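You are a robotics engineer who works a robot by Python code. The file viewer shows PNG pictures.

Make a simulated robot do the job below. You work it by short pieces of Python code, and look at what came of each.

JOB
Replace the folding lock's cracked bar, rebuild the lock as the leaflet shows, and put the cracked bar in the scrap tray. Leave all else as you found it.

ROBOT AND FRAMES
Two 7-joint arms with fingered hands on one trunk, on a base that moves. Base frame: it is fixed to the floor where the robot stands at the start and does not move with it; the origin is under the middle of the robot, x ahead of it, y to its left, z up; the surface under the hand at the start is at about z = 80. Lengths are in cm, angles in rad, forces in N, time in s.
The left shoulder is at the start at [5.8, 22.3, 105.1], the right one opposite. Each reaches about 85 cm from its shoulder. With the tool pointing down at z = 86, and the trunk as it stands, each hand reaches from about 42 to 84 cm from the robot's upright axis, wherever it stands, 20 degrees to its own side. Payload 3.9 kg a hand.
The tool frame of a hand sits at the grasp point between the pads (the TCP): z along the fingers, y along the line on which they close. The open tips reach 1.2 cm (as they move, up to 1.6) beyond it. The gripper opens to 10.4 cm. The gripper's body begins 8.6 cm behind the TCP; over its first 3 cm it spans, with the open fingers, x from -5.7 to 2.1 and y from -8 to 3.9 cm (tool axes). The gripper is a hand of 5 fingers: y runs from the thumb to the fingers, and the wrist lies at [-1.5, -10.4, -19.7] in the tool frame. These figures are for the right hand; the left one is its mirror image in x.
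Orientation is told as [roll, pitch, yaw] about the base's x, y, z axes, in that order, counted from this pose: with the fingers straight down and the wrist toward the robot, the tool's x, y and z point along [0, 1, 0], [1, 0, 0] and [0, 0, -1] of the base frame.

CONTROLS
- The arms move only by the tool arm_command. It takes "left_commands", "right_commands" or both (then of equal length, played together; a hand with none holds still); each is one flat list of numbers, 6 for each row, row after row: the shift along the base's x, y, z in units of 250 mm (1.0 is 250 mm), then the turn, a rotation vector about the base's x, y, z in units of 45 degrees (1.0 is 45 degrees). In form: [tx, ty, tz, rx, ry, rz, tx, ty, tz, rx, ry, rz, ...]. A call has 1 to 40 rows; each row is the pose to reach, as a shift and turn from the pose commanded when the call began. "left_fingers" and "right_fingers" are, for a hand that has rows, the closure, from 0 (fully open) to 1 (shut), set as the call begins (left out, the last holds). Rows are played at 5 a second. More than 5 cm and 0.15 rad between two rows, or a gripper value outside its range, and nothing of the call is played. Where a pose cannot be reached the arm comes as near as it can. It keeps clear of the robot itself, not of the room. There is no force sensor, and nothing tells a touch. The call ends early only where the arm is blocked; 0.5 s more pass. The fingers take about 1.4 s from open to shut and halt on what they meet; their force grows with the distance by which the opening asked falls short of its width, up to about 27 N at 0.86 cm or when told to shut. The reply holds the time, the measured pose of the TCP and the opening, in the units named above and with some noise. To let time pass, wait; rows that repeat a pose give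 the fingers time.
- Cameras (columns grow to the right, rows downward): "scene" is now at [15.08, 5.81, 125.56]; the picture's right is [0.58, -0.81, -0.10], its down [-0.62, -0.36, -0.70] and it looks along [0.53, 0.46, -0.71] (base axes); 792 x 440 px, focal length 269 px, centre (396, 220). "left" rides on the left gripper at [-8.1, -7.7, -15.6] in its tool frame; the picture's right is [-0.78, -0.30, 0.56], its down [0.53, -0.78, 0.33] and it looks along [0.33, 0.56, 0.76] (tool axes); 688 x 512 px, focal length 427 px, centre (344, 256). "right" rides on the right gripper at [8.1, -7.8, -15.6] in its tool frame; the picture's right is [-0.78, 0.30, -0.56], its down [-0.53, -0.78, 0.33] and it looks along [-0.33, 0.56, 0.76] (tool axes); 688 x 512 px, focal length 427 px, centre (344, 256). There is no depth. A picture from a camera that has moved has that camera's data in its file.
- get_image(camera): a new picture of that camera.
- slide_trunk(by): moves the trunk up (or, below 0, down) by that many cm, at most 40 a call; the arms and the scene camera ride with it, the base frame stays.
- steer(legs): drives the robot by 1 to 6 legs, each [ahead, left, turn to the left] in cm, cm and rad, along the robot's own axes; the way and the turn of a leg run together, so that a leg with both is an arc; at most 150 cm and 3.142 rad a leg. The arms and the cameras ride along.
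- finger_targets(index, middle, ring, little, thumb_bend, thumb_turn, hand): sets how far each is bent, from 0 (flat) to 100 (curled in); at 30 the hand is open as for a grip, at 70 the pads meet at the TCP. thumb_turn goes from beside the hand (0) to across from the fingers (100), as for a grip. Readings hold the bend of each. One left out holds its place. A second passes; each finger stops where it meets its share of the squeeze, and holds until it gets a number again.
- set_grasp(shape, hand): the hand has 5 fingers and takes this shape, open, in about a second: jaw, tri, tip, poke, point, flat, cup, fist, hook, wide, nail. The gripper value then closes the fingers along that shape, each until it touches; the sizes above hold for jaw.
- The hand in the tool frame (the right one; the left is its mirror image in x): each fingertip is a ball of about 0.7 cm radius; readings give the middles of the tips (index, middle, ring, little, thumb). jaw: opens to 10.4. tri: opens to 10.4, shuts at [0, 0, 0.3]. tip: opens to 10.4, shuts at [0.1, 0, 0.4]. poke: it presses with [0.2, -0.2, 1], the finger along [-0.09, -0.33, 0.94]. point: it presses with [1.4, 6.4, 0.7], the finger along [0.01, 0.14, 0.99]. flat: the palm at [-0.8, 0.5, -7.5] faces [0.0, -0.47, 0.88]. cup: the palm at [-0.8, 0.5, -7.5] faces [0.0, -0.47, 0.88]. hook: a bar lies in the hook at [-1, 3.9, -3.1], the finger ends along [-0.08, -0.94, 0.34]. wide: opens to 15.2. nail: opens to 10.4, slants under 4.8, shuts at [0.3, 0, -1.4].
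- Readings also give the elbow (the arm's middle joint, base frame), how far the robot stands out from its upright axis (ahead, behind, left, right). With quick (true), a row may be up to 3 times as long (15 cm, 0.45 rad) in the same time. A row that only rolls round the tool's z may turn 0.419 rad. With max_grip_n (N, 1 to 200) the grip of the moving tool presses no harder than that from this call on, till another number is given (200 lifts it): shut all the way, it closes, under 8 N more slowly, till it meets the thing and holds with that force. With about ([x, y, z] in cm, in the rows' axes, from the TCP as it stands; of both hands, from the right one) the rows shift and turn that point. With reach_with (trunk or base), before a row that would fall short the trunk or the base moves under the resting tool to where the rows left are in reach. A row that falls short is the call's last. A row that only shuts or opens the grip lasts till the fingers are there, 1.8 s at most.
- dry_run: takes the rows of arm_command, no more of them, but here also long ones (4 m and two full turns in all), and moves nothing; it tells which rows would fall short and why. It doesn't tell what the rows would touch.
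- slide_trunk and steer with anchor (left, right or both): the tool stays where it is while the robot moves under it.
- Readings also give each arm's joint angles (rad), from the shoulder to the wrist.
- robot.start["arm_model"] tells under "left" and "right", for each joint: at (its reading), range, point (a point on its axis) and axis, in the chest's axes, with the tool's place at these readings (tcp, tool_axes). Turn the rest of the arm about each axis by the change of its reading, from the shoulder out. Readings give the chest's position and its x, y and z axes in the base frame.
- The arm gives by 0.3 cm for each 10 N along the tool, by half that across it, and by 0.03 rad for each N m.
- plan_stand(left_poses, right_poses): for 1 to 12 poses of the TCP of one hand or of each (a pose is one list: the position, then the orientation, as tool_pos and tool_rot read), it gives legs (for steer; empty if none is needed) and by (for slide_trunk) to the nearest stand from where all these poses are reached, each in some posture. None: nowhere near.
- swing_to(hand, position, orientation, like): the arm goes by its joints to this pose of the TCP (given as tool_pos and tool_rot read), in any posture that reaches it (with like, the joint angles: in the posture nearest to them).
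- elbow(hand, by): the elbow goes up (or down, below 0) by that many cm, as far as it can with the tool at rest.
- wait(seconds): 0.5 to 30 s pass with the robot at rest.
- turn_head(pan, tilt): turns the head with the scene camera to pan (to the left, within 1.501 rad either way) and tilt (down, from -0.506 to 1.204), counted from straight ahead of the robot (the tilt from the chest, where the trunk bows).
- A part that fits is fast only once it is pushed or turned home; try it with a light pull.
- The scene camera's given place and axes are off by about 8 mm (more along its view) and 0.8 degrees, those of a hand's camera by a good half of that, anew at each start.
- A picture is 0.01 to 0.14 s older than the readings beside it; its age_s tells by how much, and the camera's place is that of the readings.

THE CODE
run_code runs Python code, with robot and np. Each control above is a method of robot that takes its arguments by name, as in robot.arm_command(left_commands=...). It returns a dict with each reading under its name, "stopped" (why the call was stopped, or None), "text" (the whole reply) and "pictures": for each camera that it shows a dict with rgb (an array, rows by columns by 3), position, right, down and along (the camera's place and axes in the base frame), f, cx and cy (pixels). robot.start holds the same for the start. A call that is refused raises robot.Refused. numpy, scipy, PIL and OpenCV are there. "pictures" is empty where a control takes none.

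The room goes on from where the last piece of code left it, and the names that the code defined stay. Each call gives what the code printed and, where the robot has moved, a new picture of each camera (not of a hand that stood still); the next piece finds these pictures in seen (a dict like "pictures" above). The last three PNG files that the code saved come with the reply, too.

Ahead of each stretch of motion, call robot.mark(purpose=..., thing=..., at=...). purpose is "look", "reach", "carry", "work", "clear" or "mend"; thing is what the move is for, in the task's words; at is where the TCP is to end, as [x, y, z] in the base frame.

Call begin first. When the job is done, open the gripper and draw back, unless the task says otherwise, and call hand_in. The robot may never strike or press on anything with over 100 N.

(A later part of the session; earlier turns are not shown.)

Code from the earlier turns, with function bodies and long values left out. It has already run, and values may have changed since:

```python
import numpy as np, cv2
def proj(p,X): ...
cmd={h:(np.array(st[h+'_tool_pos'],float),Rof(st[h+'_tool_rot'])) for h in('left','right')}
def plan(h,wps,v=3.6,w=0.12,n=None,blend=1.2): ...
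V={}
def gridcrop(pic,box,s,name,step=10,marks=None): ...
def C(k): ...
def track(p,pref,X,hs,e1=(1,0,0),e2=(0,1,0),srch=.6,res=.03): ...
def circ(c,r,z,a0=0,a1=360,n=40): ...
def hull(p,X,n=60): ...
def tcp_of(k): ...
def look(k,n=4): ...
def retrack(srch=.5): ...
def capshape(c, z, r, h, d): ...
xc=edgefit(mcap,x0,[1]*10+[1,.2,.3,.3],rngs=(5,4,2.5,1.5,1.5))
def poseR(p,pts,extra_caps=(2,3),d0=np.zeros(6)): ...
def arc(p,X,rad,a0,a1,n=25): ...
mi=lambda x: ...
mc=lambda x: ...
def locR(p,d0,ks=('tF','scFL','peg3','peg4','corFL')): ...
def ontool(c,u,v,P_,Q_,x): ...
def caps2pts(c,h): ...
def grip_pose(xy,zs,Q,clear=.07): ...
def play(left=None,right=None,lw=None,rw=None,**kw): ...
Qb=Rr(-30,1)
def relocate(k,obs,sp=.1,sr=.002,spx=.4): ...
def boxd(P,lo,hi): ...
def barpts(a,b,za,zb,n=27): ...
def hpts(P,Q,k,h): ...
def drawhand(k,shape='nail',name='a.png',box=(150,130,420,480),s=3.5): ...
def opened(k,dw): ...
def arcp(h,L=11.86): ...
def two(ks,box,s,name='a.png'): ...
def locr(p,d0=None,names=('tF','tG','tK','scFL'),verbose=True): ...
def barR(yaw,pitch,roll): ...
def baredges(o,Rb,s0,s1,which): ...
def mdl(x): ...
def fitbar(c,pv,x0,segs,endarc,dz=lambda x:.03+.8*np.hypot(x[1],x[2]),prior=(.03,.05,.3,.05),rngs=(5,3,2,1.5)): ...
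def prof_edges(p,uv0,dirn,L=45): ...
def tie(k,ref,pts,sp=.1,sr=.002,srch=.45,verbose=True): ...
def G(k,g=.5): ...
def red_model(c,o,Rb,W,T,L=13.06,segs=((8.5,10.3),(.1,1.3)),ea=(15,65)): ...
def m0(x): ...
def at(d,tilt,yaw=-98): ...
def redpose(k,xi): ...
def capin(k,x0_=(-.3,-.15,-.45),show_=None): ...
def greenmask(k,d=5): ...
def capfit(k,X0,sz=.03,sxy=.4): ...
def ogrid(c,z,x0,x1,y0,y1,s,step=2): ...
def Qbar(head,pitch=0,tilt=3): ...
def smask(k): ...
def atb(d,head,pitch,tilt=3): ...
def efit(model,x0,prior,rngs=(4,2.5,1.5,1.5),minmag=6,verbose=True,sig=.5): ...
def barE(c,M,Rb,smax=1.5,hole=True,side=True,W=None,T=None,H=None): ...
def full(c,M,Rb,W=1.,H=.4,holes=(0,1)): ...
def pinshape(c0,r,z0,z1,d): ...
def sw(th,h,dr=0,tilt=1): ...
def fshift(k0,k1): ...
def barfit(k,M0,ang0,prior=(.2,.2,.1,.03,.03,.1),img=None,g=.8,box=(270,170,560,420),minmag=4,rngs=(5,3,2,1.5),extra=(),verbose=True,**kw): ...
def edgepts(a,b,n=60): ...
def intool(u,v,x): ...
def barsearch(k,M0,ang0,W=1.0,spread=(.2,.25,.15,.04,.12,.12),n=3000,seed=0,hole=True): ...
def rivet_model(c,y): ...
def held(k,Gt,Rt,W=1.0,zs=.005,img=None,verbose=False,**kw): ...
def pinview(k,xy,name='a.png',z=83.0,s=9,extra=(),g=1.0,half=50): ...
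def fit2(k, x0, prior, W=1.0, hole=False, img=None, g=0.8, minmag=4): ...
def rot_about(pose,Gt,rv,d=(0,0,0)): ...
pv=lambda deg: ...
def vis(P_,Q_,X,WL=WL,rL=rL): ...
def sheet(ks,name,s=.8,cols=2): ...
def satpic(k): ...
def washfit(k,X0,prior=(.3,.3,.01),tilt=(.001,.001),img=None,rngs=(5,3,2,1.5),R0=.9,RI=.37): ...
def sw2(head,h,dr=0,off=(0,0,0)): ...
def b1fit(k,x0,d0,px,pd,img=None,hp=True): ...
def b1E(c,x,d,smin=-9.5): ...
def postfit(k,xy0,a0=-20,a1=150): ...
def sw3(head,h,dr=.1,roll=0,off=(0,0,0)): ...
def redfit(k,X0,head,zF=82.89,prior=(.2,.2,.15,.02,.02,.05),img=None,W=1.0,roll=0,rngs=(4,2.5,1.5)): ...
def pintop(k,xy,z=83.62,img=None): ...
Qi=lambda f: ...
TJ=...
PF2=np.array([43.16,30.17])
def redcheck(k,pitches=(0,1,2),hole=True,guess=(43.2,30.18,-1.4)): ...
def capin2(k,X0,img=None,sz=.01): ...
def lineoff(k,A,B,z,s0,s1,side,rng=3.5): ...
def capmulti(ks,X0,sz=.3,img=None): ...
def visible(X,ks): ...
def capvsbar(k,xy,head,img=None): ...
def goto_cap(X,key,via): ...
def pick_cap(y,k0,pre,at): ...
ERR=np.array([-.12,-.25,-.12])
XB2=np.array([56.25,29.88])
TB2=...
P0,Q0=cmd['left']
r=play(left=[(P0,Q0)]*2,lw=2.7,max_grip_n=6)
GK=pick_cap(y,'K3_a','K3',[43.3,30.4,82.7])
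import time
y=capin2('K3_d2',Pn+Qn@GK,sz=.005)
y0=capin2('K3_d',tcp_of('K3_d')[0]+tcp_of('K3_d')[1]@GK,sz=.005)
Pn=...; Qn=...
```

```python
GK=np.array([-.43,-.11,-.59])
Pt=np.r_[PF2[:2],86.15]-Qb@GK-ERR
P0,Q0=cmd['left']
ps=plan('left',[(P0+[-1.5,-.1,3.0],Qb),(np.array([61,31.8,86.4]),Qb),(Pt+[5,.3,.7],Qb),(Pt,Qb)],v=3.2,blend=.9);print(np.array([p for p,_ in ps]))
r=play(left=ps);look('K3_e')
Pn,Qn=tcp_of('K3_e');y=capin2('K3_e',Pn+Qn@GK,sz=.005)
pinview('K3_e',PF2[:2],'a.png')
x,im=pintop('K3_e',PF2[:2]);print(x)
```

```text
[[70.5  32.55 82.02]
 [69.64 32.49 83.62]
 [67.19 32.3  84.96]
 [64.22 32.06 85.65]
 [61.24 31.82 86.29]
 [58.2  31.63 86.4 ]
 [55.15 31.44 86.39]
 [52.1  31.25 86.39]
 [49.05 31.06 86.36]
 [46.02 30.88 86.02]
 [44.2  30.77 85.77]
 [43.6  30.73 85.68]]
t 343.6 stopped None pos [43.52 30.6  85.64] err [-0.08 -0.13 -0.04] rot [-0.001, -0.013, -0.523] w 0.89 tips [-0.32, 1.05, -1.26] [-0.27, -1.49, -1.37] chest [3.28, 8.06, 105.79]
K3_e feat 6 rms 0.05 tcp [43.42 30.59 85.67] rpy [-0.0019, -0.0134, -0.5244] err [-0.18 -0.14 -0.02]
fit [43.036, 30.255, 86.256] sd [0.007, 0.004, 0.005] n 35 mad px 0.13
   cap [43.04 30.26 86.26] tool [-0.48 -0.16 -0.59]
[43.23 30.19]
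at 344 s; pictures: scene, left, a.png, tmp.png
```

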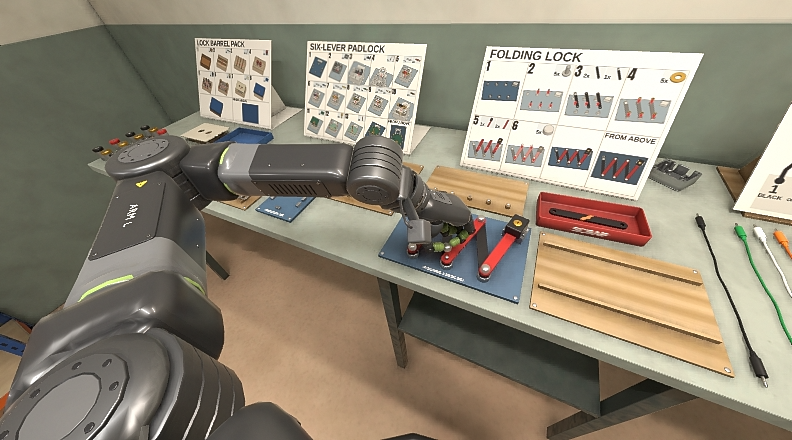

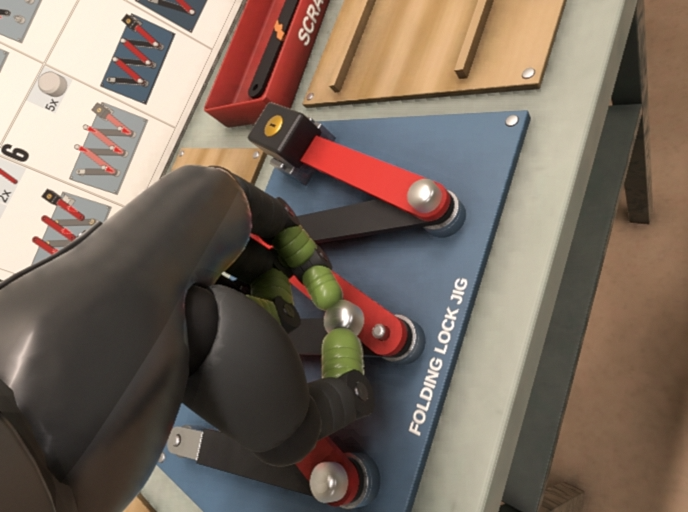

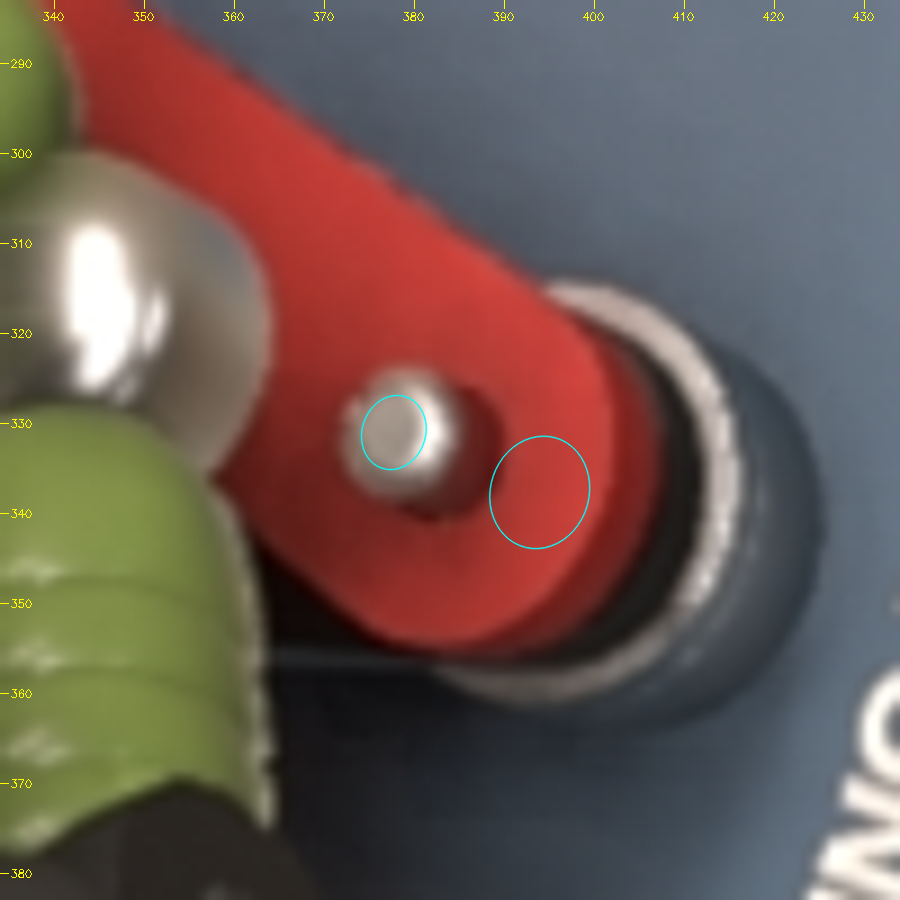

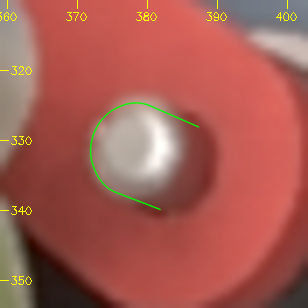

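```python
XF2=np.array([43.20,30.19]);GK=np.array([-.49,-.16,-.59])
P0,Q0=cmd['left'];Pn,Qn=tcp_of('K3_e');d=np.r_[XF2,83.98]-(Pn+Qn@GK)+[-.03,.03,0]
r=play(left=[(P0+d*np.array([g,g,f]),Q0) for g,f in ((.6,.4),(1,.8),(1,1))])
look('K3_f');Pn,Qn=tcp_of('K3_f');y=capin2('K3_f',Pn+Qn@GK,'a.png',sz=.005)
e=XF2-y[:2];print(e,y)
if np.abs(e).max()<.25:
    P0,Q0=cmd['left'];d=np.r_[e*.8,0];H=y[2]-83.27
    r=play(left=[(P0+d+[0,0,-h*H],Q0) for h in (.08,.3,.68,1)])
    look('K3_g');Pn,Qn=tcp_of('K3_g');y=capin2('K3_g',Pn+Qn@GK,'a.png',sz=.02)
    two(['K3_f','K3_g'],(290,270,390,370),8,'b.png')
```

```text
t 344.7 stopped None pos [43.61 30.48 83.29] err [-0.13 -0.22 -0.12] rot [0.001, -0.013, -0.525] w 0.89 tips [-0.32, 1.05, -1.26] [-0.27, -1.49, -1.37] chest [3.3, 7.95, 105.86]
K3_f feat 6 rms 0.12 tcp [43.48 30.42 83.23] rpy [-0.0016, -0.0119, -0.5259] err [-0.26 -0.28 -0.18]
fit [43.094, 30.096, 83.816] sd [0.008, 0.004, 0.006] n 36 mad px 0.17
   cap [43.09 30.1  83.82] tool [-0.48 -0.17 -0.59]
[0.11 0.09] [43.09 30.1  83.82]
t 346.0 stopped None pos [43.71 30.54 82.8 ] err [-0.12 -0.24 -0.06] rot [-0.001, -0.013, -0.523] w 0.9 tips [-0.36, 1.02, -1.36] [-0.27, -1.49, -1.37] chest [3.26, 7.94, 105.86]
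K3_g feat 7 rms 0.1 tcp [43.6 30.5 82.8] rpy [-0.0019, -0.0135, -0.5255] err [-0.22 -0.28 -0.07]
fit [43.096, 30.081, 83.368] sd [0.023, 0.006, 0.032] n 37 mad px 0.11
   cap [43.1  30.08 83.37] tool [-0.62 -0.22 -0.57]
at 346 s; pictures: scene, left, a.png, b.png
```

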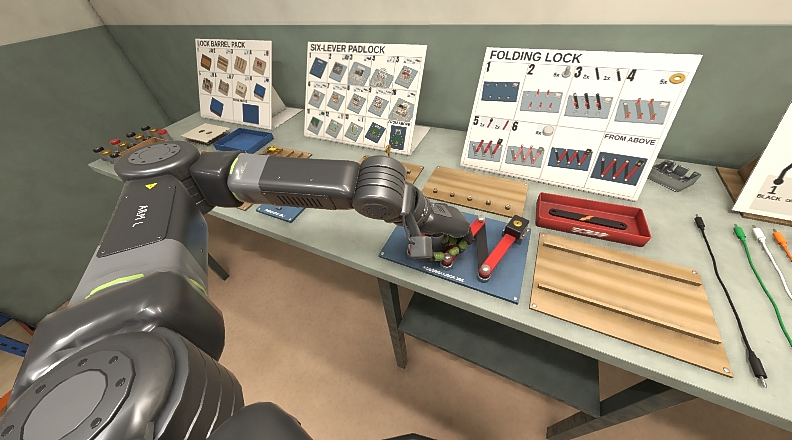

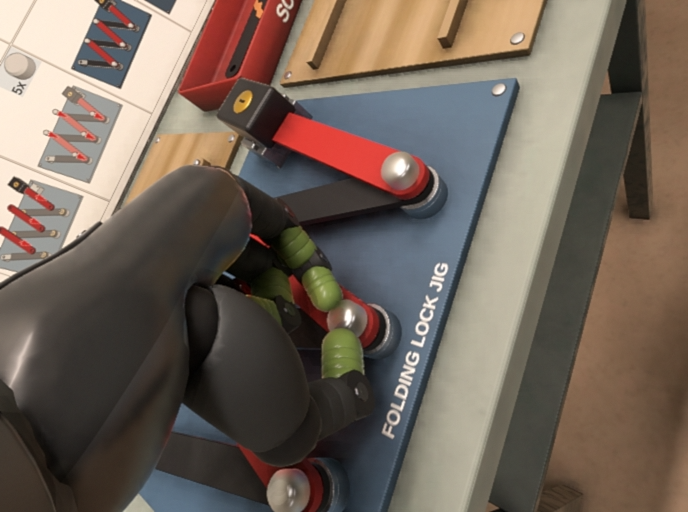

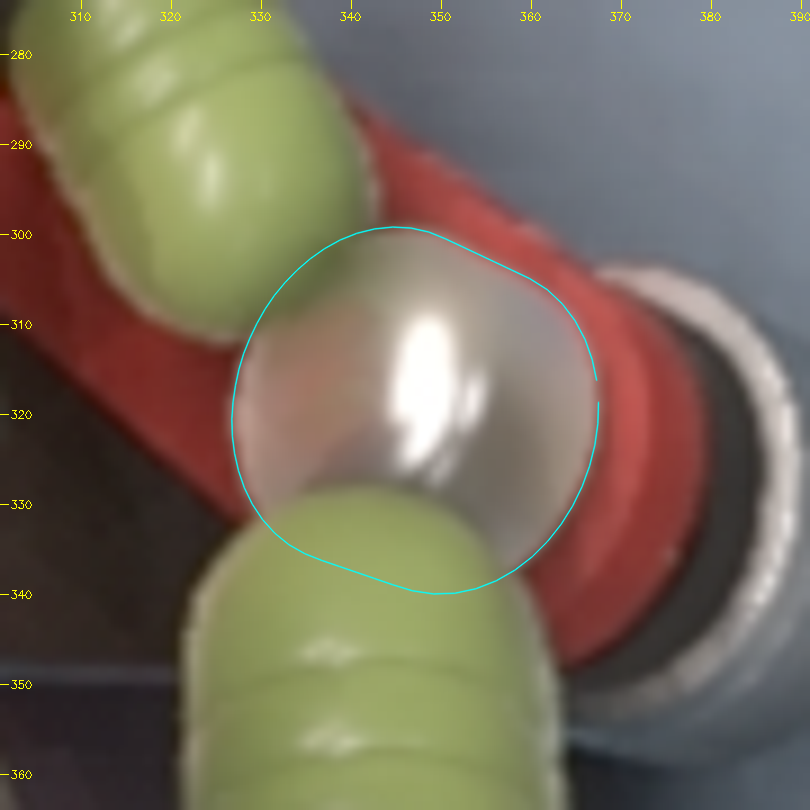

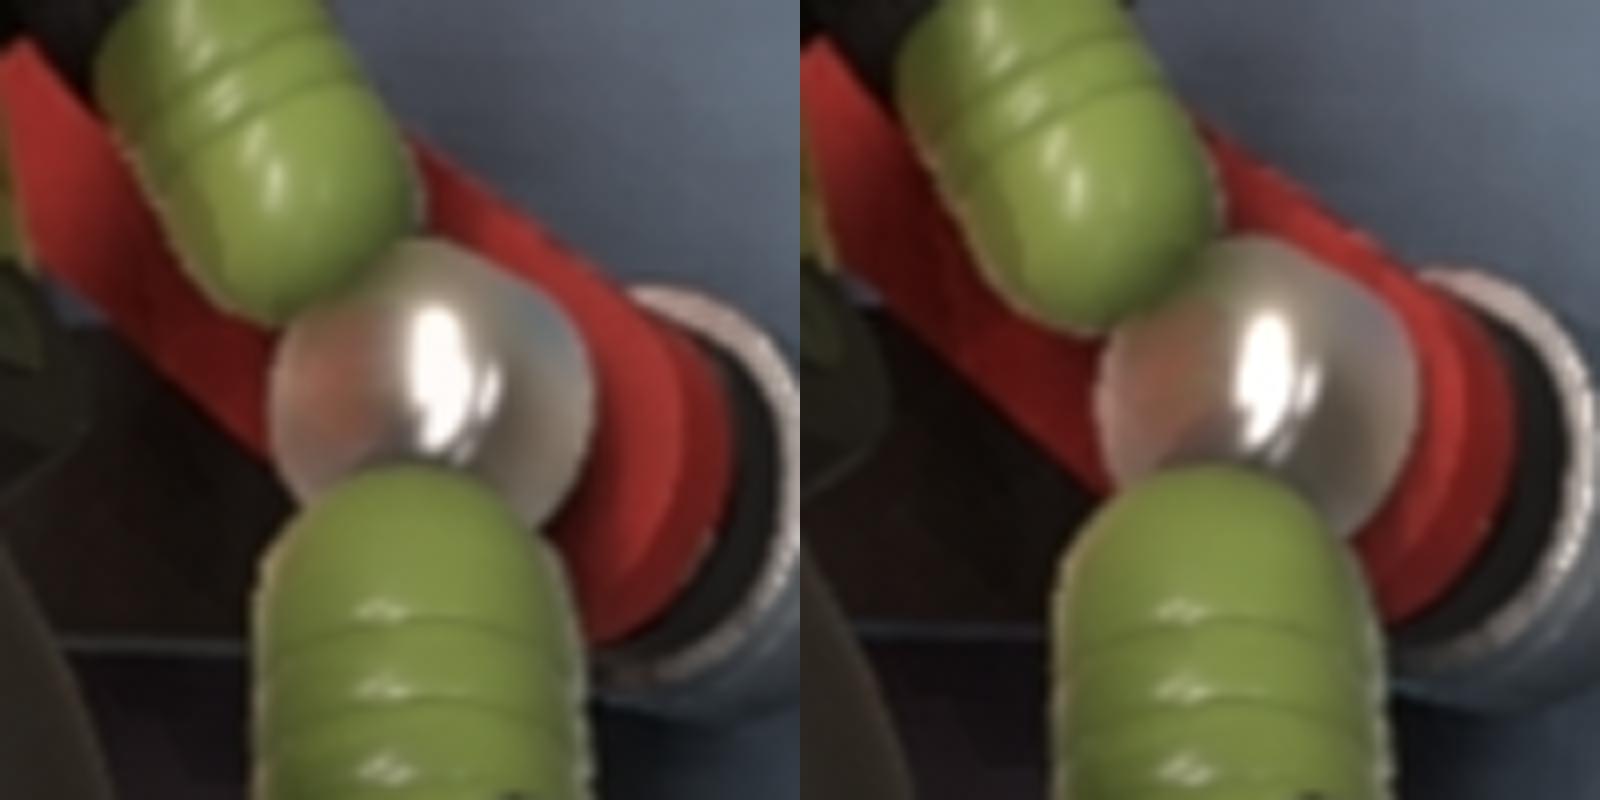

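```python
TF=[(np.array([45.05,23.18,83.5]),.9),(np.array([41.29,37.15,83.5]),.8),(np.array([57.78,22.91,85.13]),1.0),(np.array([42.0,29.9,81.9]),.5)]
print(TJ)
for k in ('K3_f','K3_g'):
    tie(k,'K3_e',TF+list(TJ))
    for z in (83.14,83.25,83.37):
        capin2(k,np.r_[XF2,z] if k=='K3_g' else np.r_[XF2,z+.55],sz=.003)
c=C('K3_g');y=capfit('K3_g',np.r_[XF2,83.3],.003)
gridcrop(G('K3_g',.8),(305,275,405,375),9,'a.png',marks=[(proj(c,circ(XF2,1.0,83.14,0,360,50)),(0,255,0)),(hull(c,np.r_[XF2,83.3]+capshape((0,0),0,*xc[11:])),(0,255,255))])
c=C('K3_e')
gridcrop(G('K3_e',.8),(335,283,435,383),9,'b.png',marks=[(proj(c,circ(XF2,1.0,83.14,0,360,50)),(0,255,0))])
```

```text
[(array([40.15, 33.4 , 80.78]), 0.5), (array([40.55, 31.9 , 80.78]), 0.5), (array([41.  , 30.2 , 80.78]), 0.45), (array([41.5 , 28.3 , 80.78]), 0.5), (array([42.  , 26.4 , 80.78]), 0.55), (array([44.61, 16.74, 80.82]), 0.5)]
   [45.05 23.18 83.5 ] [-0.4 -0.2] 0.995
   [41.29 37.15 83.5 ] None 0
   [57.78 22.91 85.13] [ 0.1 -0.1] 0.994
   [42.  29.9 81.9] [0.  0.4] 0.981
   [40.15 33.4  80.78] [0. 0.] 0.982
   [40.55 31.9  80.78] [ 0.  -0.1] 0.973
   [41.   30.2  80.78] [-0.  -0.1] 0.992
   [41.5  28.3  80.78] [-0.1  0. ] 0.995
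   [42.   26.4  80.78] [-0.1  0.1] 0.994
   [44.61 16.74 80.82] [0.1 0.1] 0.994
K3_f [ 0.3  0.2 -0.   0.1 -0.1 -0.4 -0.1  0.  -0.1  0.1 -0.   0.1  0.   0.   0.1 -0.  -0.  -0.2] tcp [43.48 30.42 83.23] err [-0.35 -0.36  0.37] rpy [-0.0005, -0.012, -0.5255]
fit [43.192, 30.105, 83.691] sd [0.011, 0.005, 0.003] n 36 mad px 0.33
   cap [43.19 30.11 83.69] tool [-0.41 -0.09 -0.46]
fit [43.104, 30.093, 83.801] sd [0.007, 0.005, 0.003] n 36 mad px 0.2
   cap [43.1  30.09 83.8 ] tool [-0.47 -0.15 -0.57]
fit [43.014, 30.076, 83.92] sd [0.005, 0.004, 0.003] n 36 mad px 0.08
   cap [43.01 30.08 83.92] tool [-0.53 -0.22 -0.69]
   [45.05 23.18 83.5 ] [-0.4 -0.5] 0.994
   [41.29 37.15 83.5 ] None 0
   [57.78 22.91 85.13] [0.1 0. ] 0.993
   [42.  29.9 81.9] [-0.  -0.1] 0.985
   [40.15 33.4  80.78] [0.  0.1] 0.98
   [40.55 31.9  80.78] [-0.  0.] 0.972
   [41.   30.2  80.78] [-0.1 -0. ] 0.994
   [41.5  28.3  80.78] [-0. -0.] 0.996
   [42.   26.4  80.78] [-0.1 -0. ] 0.995
   [44.61 16.74 80.82] [ 0.1 -0. ] 0.995
K3_g [ 0.3  0.3 -0.  -0.  -0.1  0.  -0.1 -0.1 -0.1  0.   0.   0.   0.  -0.   0.  -0.1 -0.1 -0.2] tcp [43.61 30.5  82.78] err [-0.22 -0.28 -0.08] rpy [-0.0012, -0.0143, -0.5255]
fit [43.252, 30.11, 83.14] sd [0.006, 0.005, 0.003] n 37 mad px 0.2
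   cap [43.25 30.11 83.14] tool [-0.52 -0.1  -0.36]
fit [43.173, 30.096, 83.25] sd [0.005, 0.004, 0.003] n 37 mad px 0.14
   cap [43.17 30.1  83.25] tool [-0.57 -0.16 -0.47]
fit [43.087, 30.08, 83.37] sd [0.005, 0.004, 0.003] n 37 mad px 0.12
   cap [43.09 30.08 83.37] tool [-0.63 -0.23 -0.59]
fit [43.137, 30.089, 83.3] sd [0.005, 0.004, 0.003] n 37 mad px 0.11
at 346 s; pictures: a.png, b.png
```

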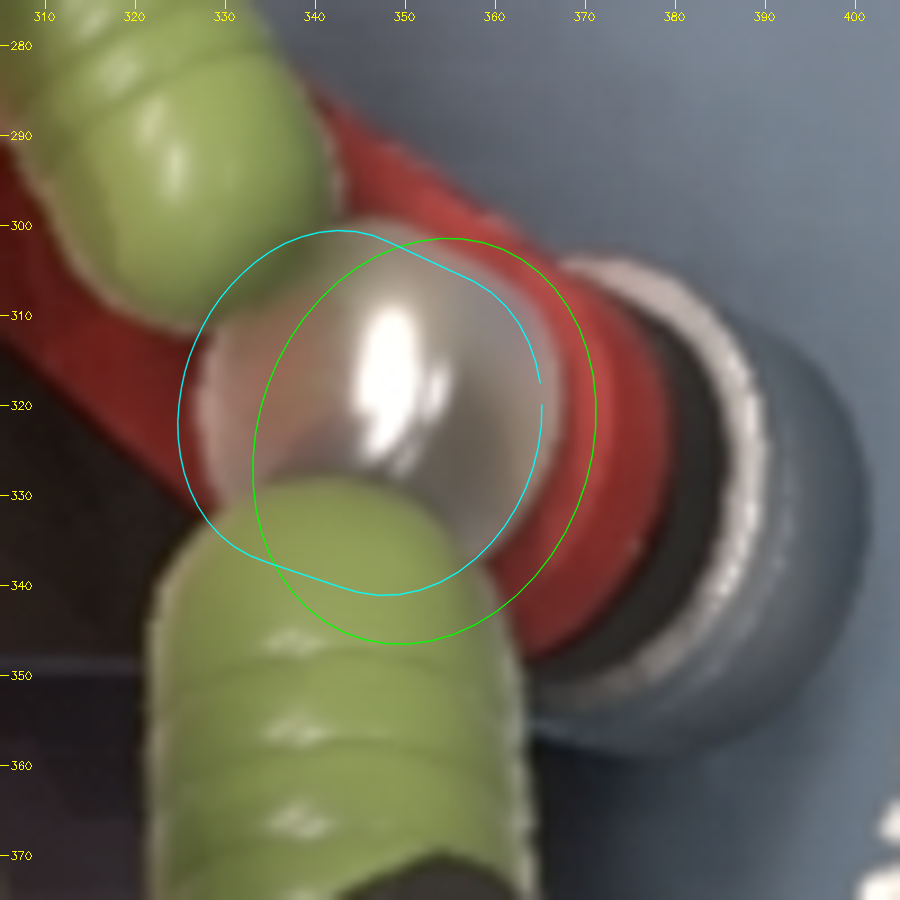

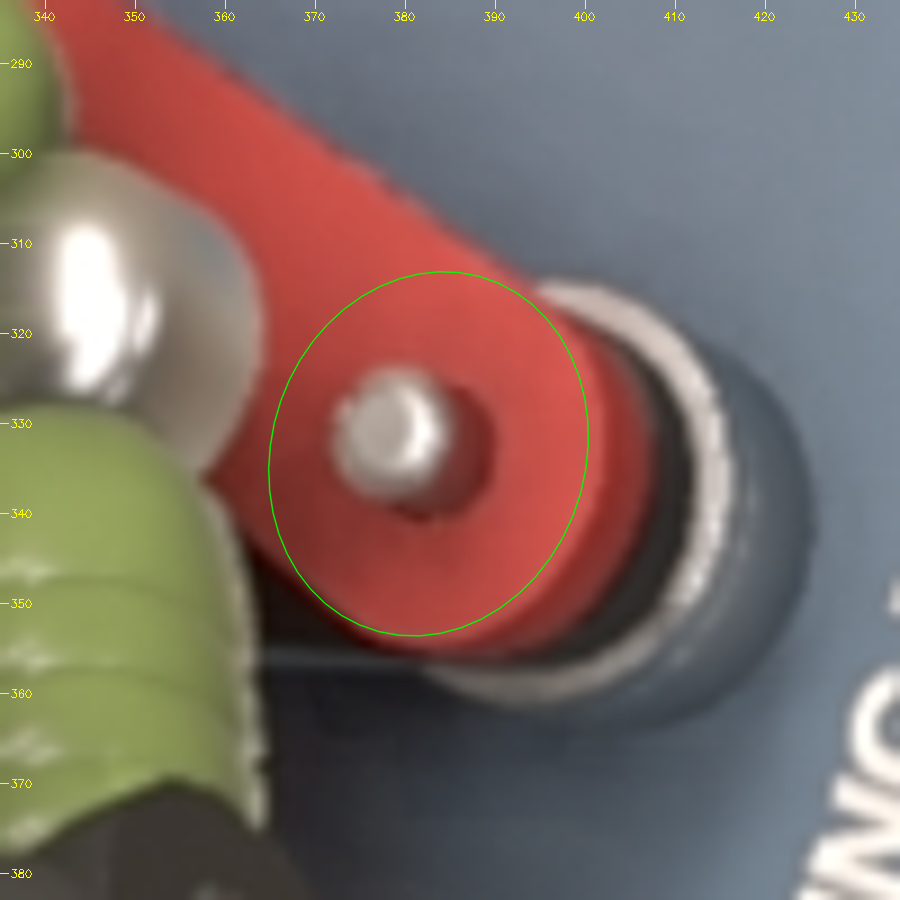

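```python
robot.mark(purpose='work',thing='cap',at=[43.37,30.35,82.3])
P0,Q0=cmd['left'];d=np.array([-.24,-.15,-.19])
r=play(left=[(P0+d*np.array([g,g,f]),Q0) for g,f in ((.2,.5),(.6,.8),(1,1),(1,1))],lw=2.2)
look('K3_h');tie('K3_h','K3_e',TF+list(TJ),verbose=False)
y=capin2('K3_h',np.r_[XF2,83.14],sz=.1);y=capin2('K3_h',np.r_[XF2,83.14],'a.png',sz=.003)
```

```text
t 347.4 stopped None pos [43.37 30.43 82.56] err [-0.22 -0.2  -0.11] rot [-0.002, -0.011, -0.524] w 2.22 tips [-0.22, 1.77, -1.44] [-0.32, -1.89, -1.56] chest [3.29, 7.95, 105.85]
K3_h feat 6 rms 0.06 tcp [43.33 30.38 82.57] rpy [-0.002, -0.0125, -0.5248] err [-0.25 -0.25 -0.1 ]
K3_h [ 0.5  0.4 -0.1  0.  -0.1 -0.4 -0.1  0.1 -0.   0.1  0.   0.   0.1 -0.1 -0.1 -0.2] tcp [43.34 30.38 82.55] err [-0.24 -0.25 -0.12] rpy [-0.0013, -0.0132, -0.5252]
fit [42.947, 30.069, 83.499] sd [0.028, 0.006, 0.036] n 54 mad px 0.13
   cap [42.95 30.07 83.5 ] tool [-0.47 -0.17 -0.95]
fit [43.228, 30.112, 83.141] sd [0.008, 0.005, 0.003] n 54 mad px 0.45
   cap [43.23 30.11 83.14] tool [-0.29  0.04 -0.59]
at 347 s; pictures: scene, left, a.png
```

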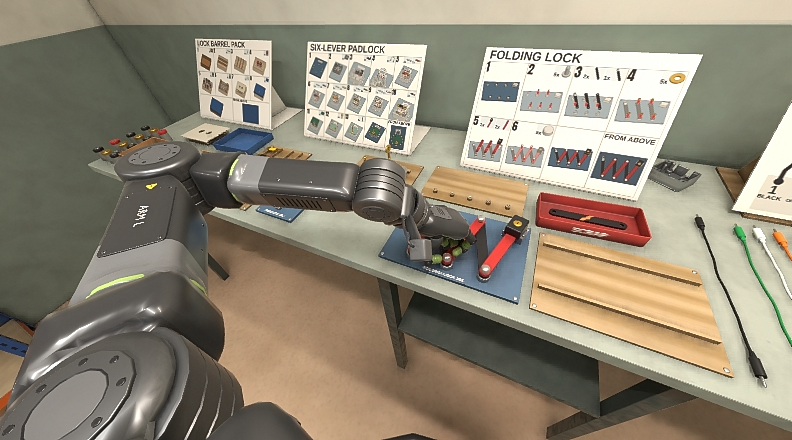

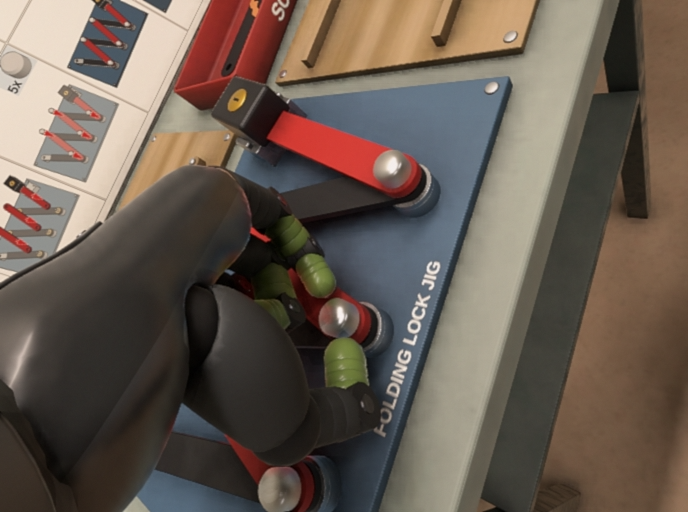

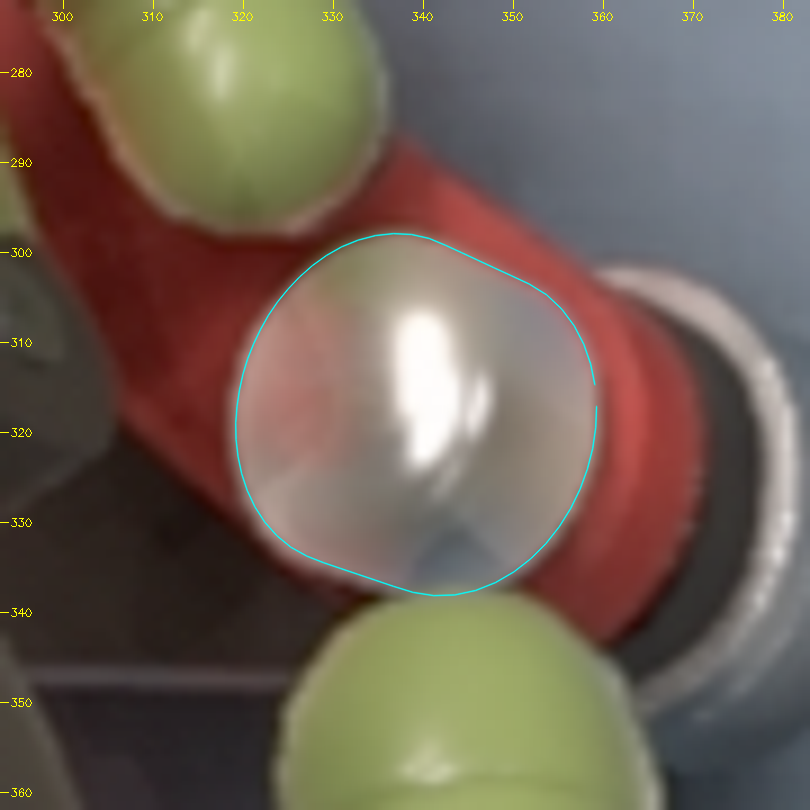

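```python
P0,Q0=cmd['left'];P1=P0+Q0@np.array([-.02,.03,-.05]);PG=P1.copy()
r=play(left=[(P1,Q0)]*5,lw=0,max_grip_n=9)
look('K3_i');tie('K3_i','K3_e',TF+list(TJ),verbose=False);y=capin2('K3_i',np.r_[XF2,83.18],sz=.003)
Pn,Qn=tcp_of('K3_i');t=Qn.T@(y-Pn)
if abs(t[0]+.28)<.1:
    dx=np.zeros(3)
    r=play(left=[(P1+[0,0,-h],Q0) for h in (.2,.5,.75,.82,.82,.45,.12)])
    look('K3_j');tie('K3_j','K3_e',TF+list(TJ),verbose=False);y=capin2('K3_j',np.r_[XF2,83.14],'a.png',sz=.003)
    two(['K3_i','K3_j'],(290,270,390,370),8,'b.png')
```

```text
t 350.2 stopped None pos [43.46 30.4  82.67] err [-0.14 -0.2  -0.05] rot [0.0, -0.015, -0.526] w 0.98 tips [-0.3, 1.16, -1.41] [-0.26, -1.41, -1.46] chest [3.27, 7.95, 105.85]
K3_i feat 6 rms 0.1 tcp [43.35 30.38 82.61] rpy [-0.0021, -0.0136, -0.5255] err [-0.25 -0.22 -0.11]
K3_i [ 0.4  0.3 -0.1  0.1 -0.1 -0.1 -0.1 -0.  -0.1  0.1  0.   0.1  0.  -0.   0.1 -0.1 -0.1 -0.2] tcp [43.36 30.38 82.6 ] err [-0.25 -0.22 -0.12] rpy [-0.0012, -0.0144, -0.5259]
fit [43.172, 30.068, 83.181] sd [0.01, 0.005, 0.003] n 34 mad px 0.3
   cap [43.17 30.07 83.18] tool [-0.36  0.01 -0.58]
t 351.9 stopped None pos [43.38 30.48 82.51] err [-0.22 -0.12 -0.09] rot [0.0, -0.017, -0.526] w 1.23 tips [-0.31, 1.31, -1.39] [-0.16, -1.43, -1.49] chest [3.28, 7.93, 105.84]
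K3_j feat 6 rms 0.1 tcp [43.37 30.41 82.44] rpy [-0.0025, -0.0154, -0.5258] err [-0.24 -0.18 -0.16]
K3_j [ 0.5  0.4 -0.1  0.1 -0.1  0.1 -0.1 -0.1 -0.1  0.   0.   0.   0.  -0.1  0.1 -0.1 -0.1 -0.3] tcp [43.38 30.42 82.42] err [-0.22 -0.18 -0.18] rpy [-0.0019, -0.0166, -0.5262]
fit [43.17, 30.071, 83.141] sd [0.007, 0.005, 0.003] n 38 mad px 0.19
   cap [43.17 30.07 83.14] tool [-0.4   0.01 -0.72]
at 352 s; pictures: scene, left, a.png, b.png
```

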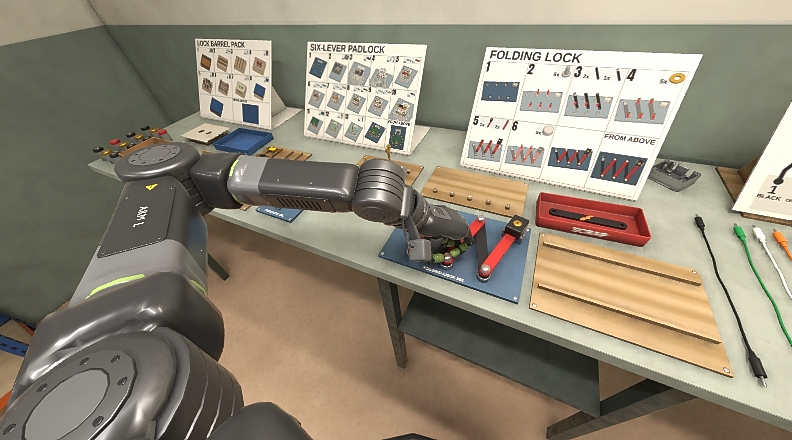

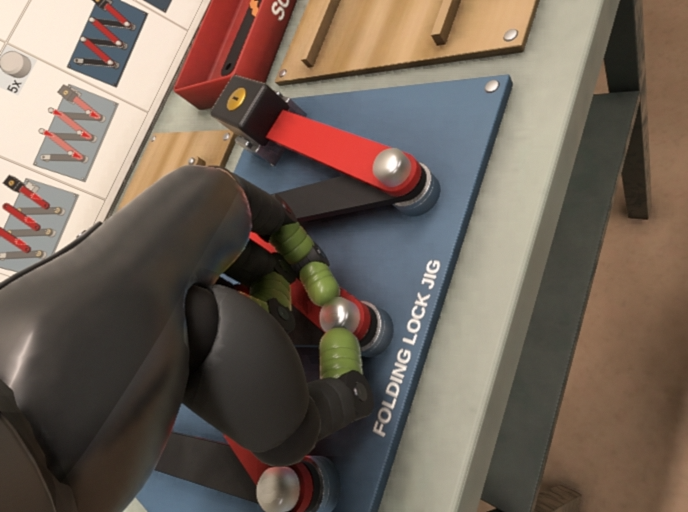

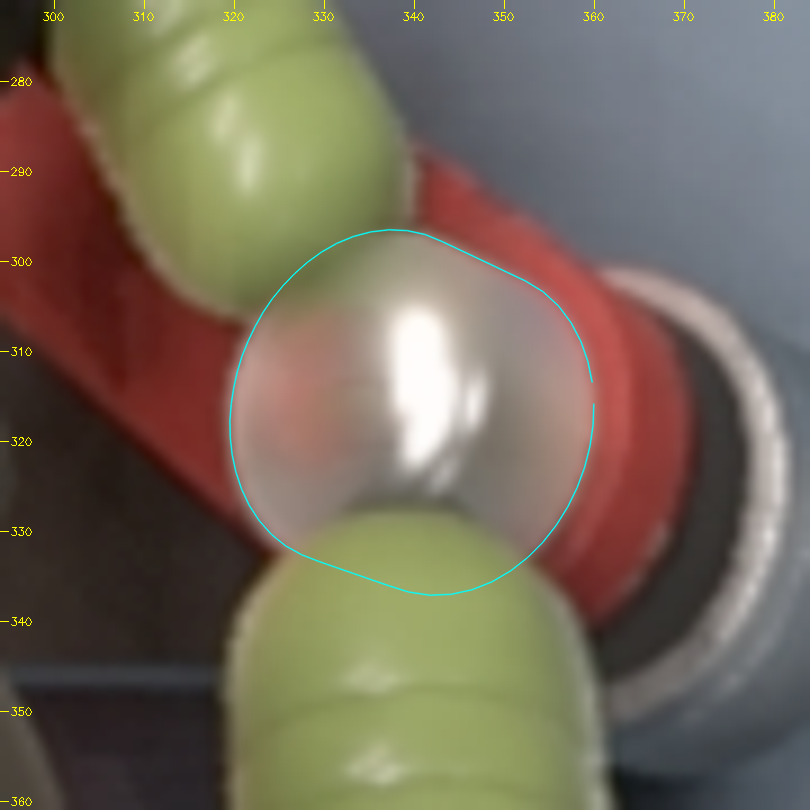

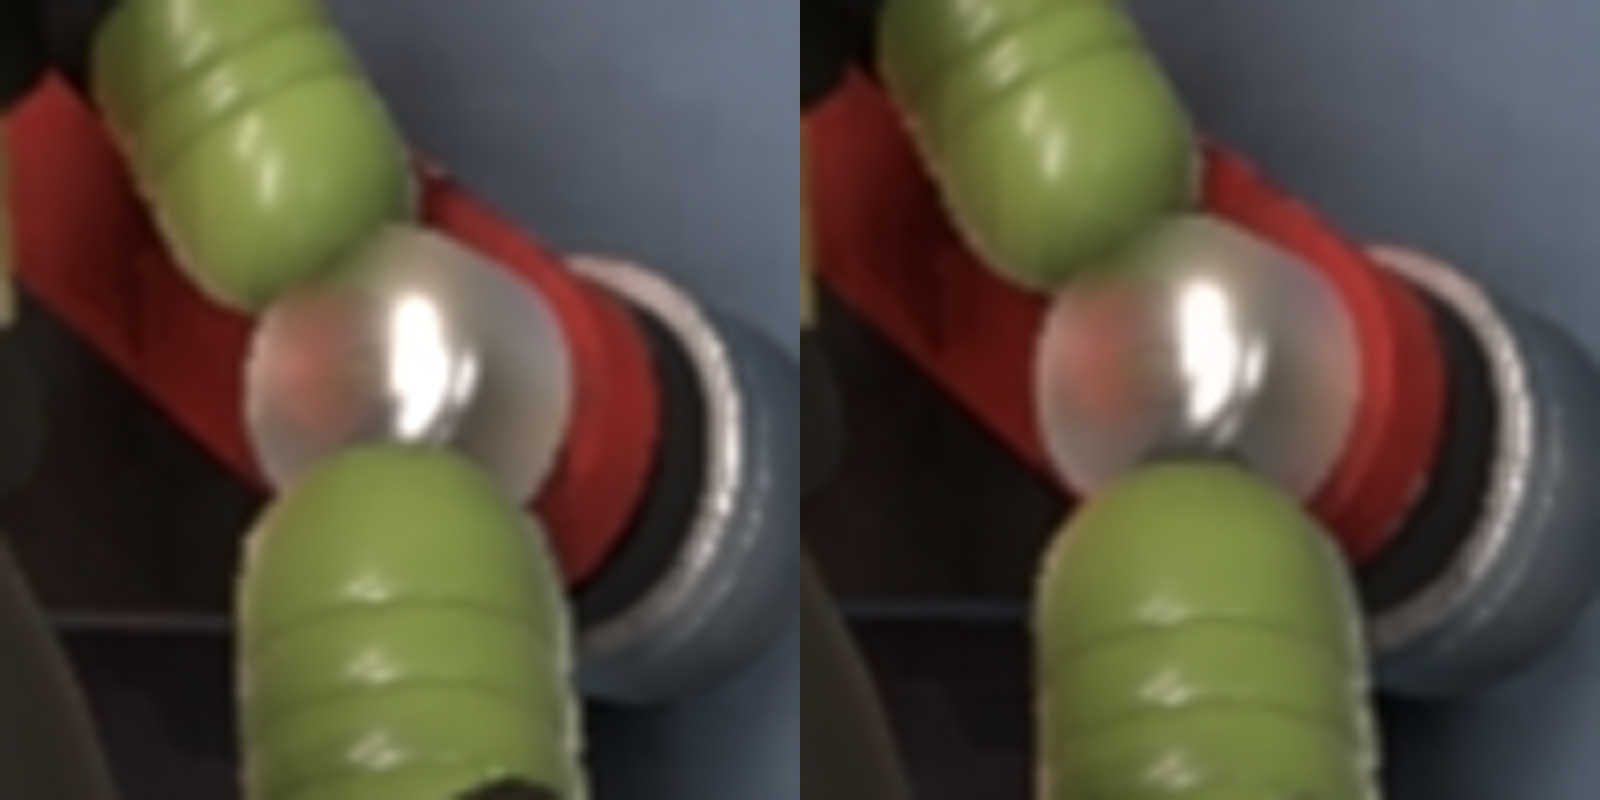

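```python
P0,Q0=cmd['left']
r=play(left=[(P0+[0,.03,h],Q0) for h in (.15,.35,.48)])
look('K3_k');tie('K3_k','K3_e',[TF[2]]+list(TJ),verbose=False);y=capin2('K3_k',np.r_[XF2,83.55],sz=.03)
two(['K3_j','K3_k'],(280,260,410,390),6,'b.png')
```

```text
t 353.2 stopped None pos [43.5  30.48 82.75] err [-0.1  -0.15 -0.33] rot [-0.002, -0.013, -0.525] w 0.8 tips [-0.39, 1.11, -1.34] [-0.36, -1.32, -1.5] chest [3.3, 7.96, 105.85]
K3_k feat 6 rms 0.09 tcp [43.49 30.43 82.74] rpy [-0.0023, -0.0126, -0.5251] err [-0.11 -0.19 -0.34]
K3_k [-0.   0.  -0.1 -0.1 -0.1  0.   0.   0.   0.   0.   0.1  0.  -0.  -0. ] tcp [43.5  30.43 82.73] err [-0.1  -0.19 -0.36] rpy [-0.0018, -0.013, -0.5252]
fit [43.59, 30.057, 83.548] sd [0.025, 0.012, 0.029] n 18 mad px 0.45
   cap [43.59 30.06 83.55] tool [-0.28  0.28 -0.82]
at 353 s; pictures: scene, left, b.png
```

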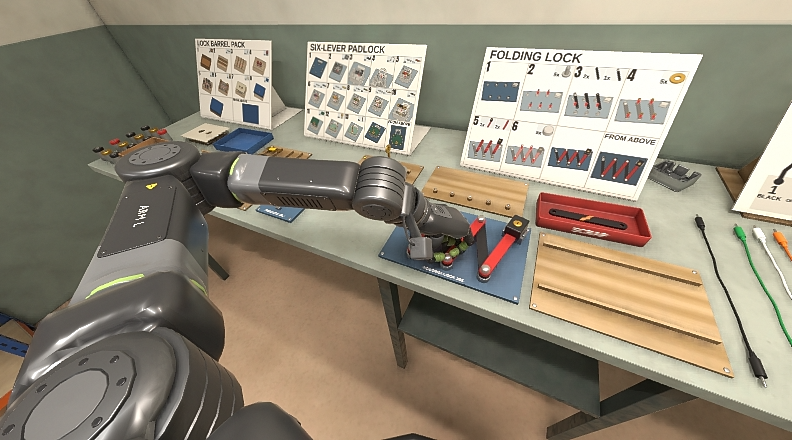

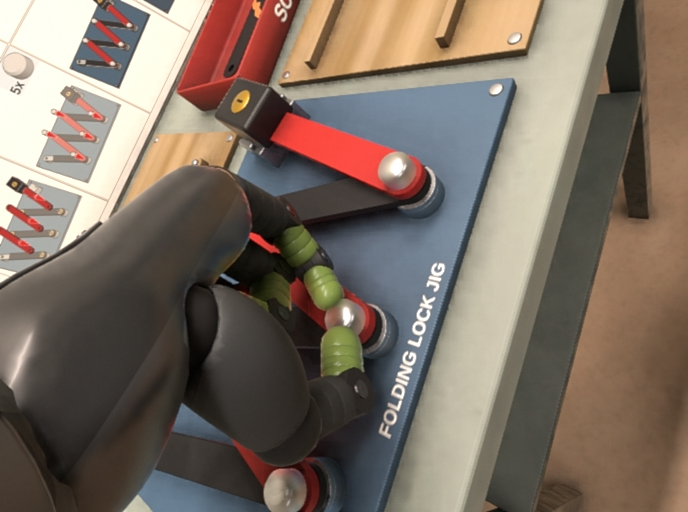

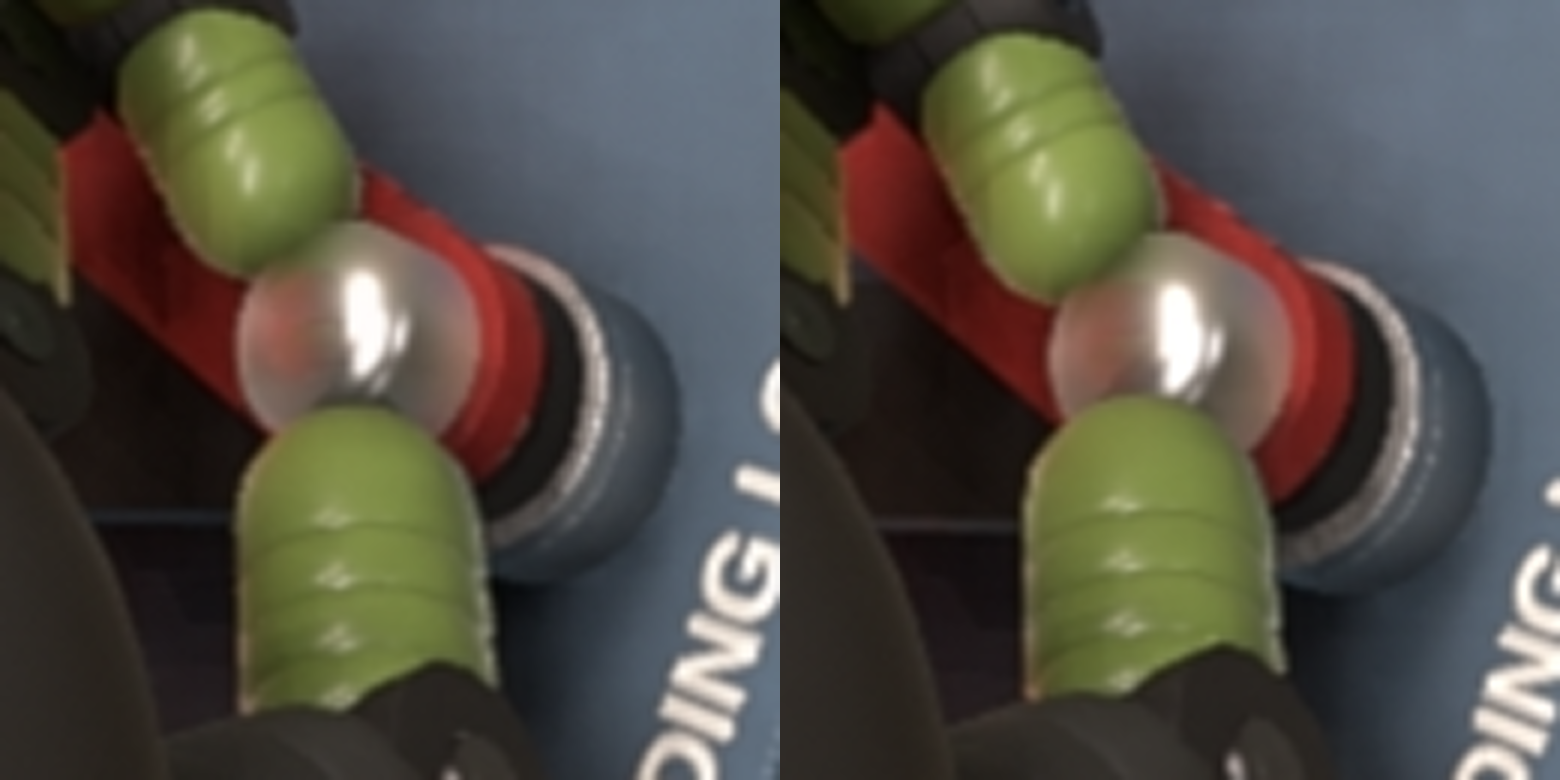

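```python
y=capin2('K3_k',np.array([43.17,30.09,83.14]),'a.png',sz=.003)
for k in ('K3_e','K3_h','K3_i','K3_j','K3_k'):
    c=C(k);print(k,tcp_of(k)[0],V[k]['r']['left_tool_pos'])
for X,hs in (([42.35,29.9,82.9],.35),([42.7,29.4,83.0],.3)):
    for k in ('K3_h','K3_i','K3_j','K3_k'):
        uv,s=track(C(k),C('K3_h'),np.array(X),hs,srch=.45);print(k,None if uv is None else np.round(uv-proj(C(k),np.array(X)),2),round(s,3))
print(cmd['left'][0])
```

```text
fit [43.215, 30.051, 83.141] sd [0.009, 0.005, 0.003] n 35 mad px 0.24
   cap [43.21 30.05 83.14] tool [-0.47 -0.05 -0.41]
K3_e [43.42 30.59 85.67] [43.52, 30.6, 85.64]
K3_h [43.34 30.38 82.55] [43.37, 30.43, 82.56]
K3_i [43.36 30.38 82.6 ] [43.46, 30.4, 82.67]
K3_j [43.38 30.42 82.42] [43.38, 30.48, 82.51]
K3_k [43.5  30.43 82.73] [43.5, 30.48, 82.75]
K3_h [ 0.02 -0.22] 0.994
K3_i [ 1.07 -0.66] 0.935
K3_j [0.22 0.34] 0.885
K3_k [-0.33 -0.43] 0.868
K3_h [0.12 0.57] 0.993
K3_i [1.56 1.3 ] 0.942
K3_j [0.86 0.28] 0.932
K3_k [ 0.25 -0.56] 0.932
[43.6  30.63 83.08]
at 353 s; pictures: a.png
```

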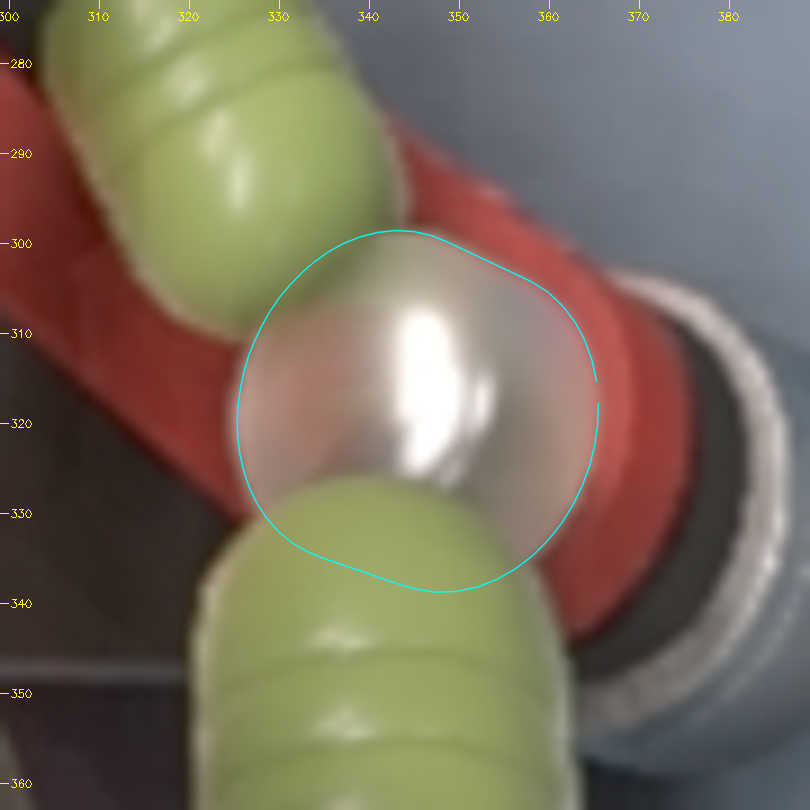

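```python
P0,Q0=cmd['left'];P1=np.array([43.54,30.54,82.62])
r=play(left=[(P0+(P1-P0)*np.array([g,g,f]),Q0) for g,f in ((0,0),(.3,.3),(.8,.7),(1,1))],lw=2.0)
look('K3_l');tie('K3_l','K3_e',[TF[2]]+list(TJ),verbose=False)
y=capin2('K3_l',np.r_[XF2,83.14],sz=.1);y=capin2('K3_l',np.r_[XF2,83.14],'a.png',sz=.003)
two(['K3_h','K3_l'],(290,270,400,380),7,'b.png')
```

```text
t 355.3 stopped None pos [43.59 30.21 82.47] err [ 0.05 -0.33 -0.15] rot [-0.002, -0.016, -0.527] w 1.98 tips [-0.3, 1.7, -1.43] [-0.27, -1.79, -1.44] chest [3.27, 7.93, 105.86]
K3_l feat 6 rms 0.11 tcp [43.39 30.3  82.49] rpy [-0.003, -0.0149, -0.5255] err [-0.15 -0.24 -0.13]
K3_l [-0.1  0.1 -0.1 -0.1 -0.1  0.   0.1  0.1  0.1  0.   0.1 -0.   0.  -0. ] tcp [43.4  30.3  82.49] err [-0.14 -0.24 -0.13] rpy [-0.0026, -0.0149, -0.5258]
fit [43.022, 30.062, 83.355] sd [0.03, 0.007, 0.039] n 50 mad px 0.11
   cap [43.02 30.06 83.36] tool [-0.4  -0.19 -0.87]
fit [43.189, 30.089, 83.141] sd [0.006, 0.005, 0.003] n 50 mad px 0.24
   cap [43.19 30.09 83.14] tool [-0.29 -0.07 -0.66]
at 355 s; pictures: scene, left, a.png, b.png
```

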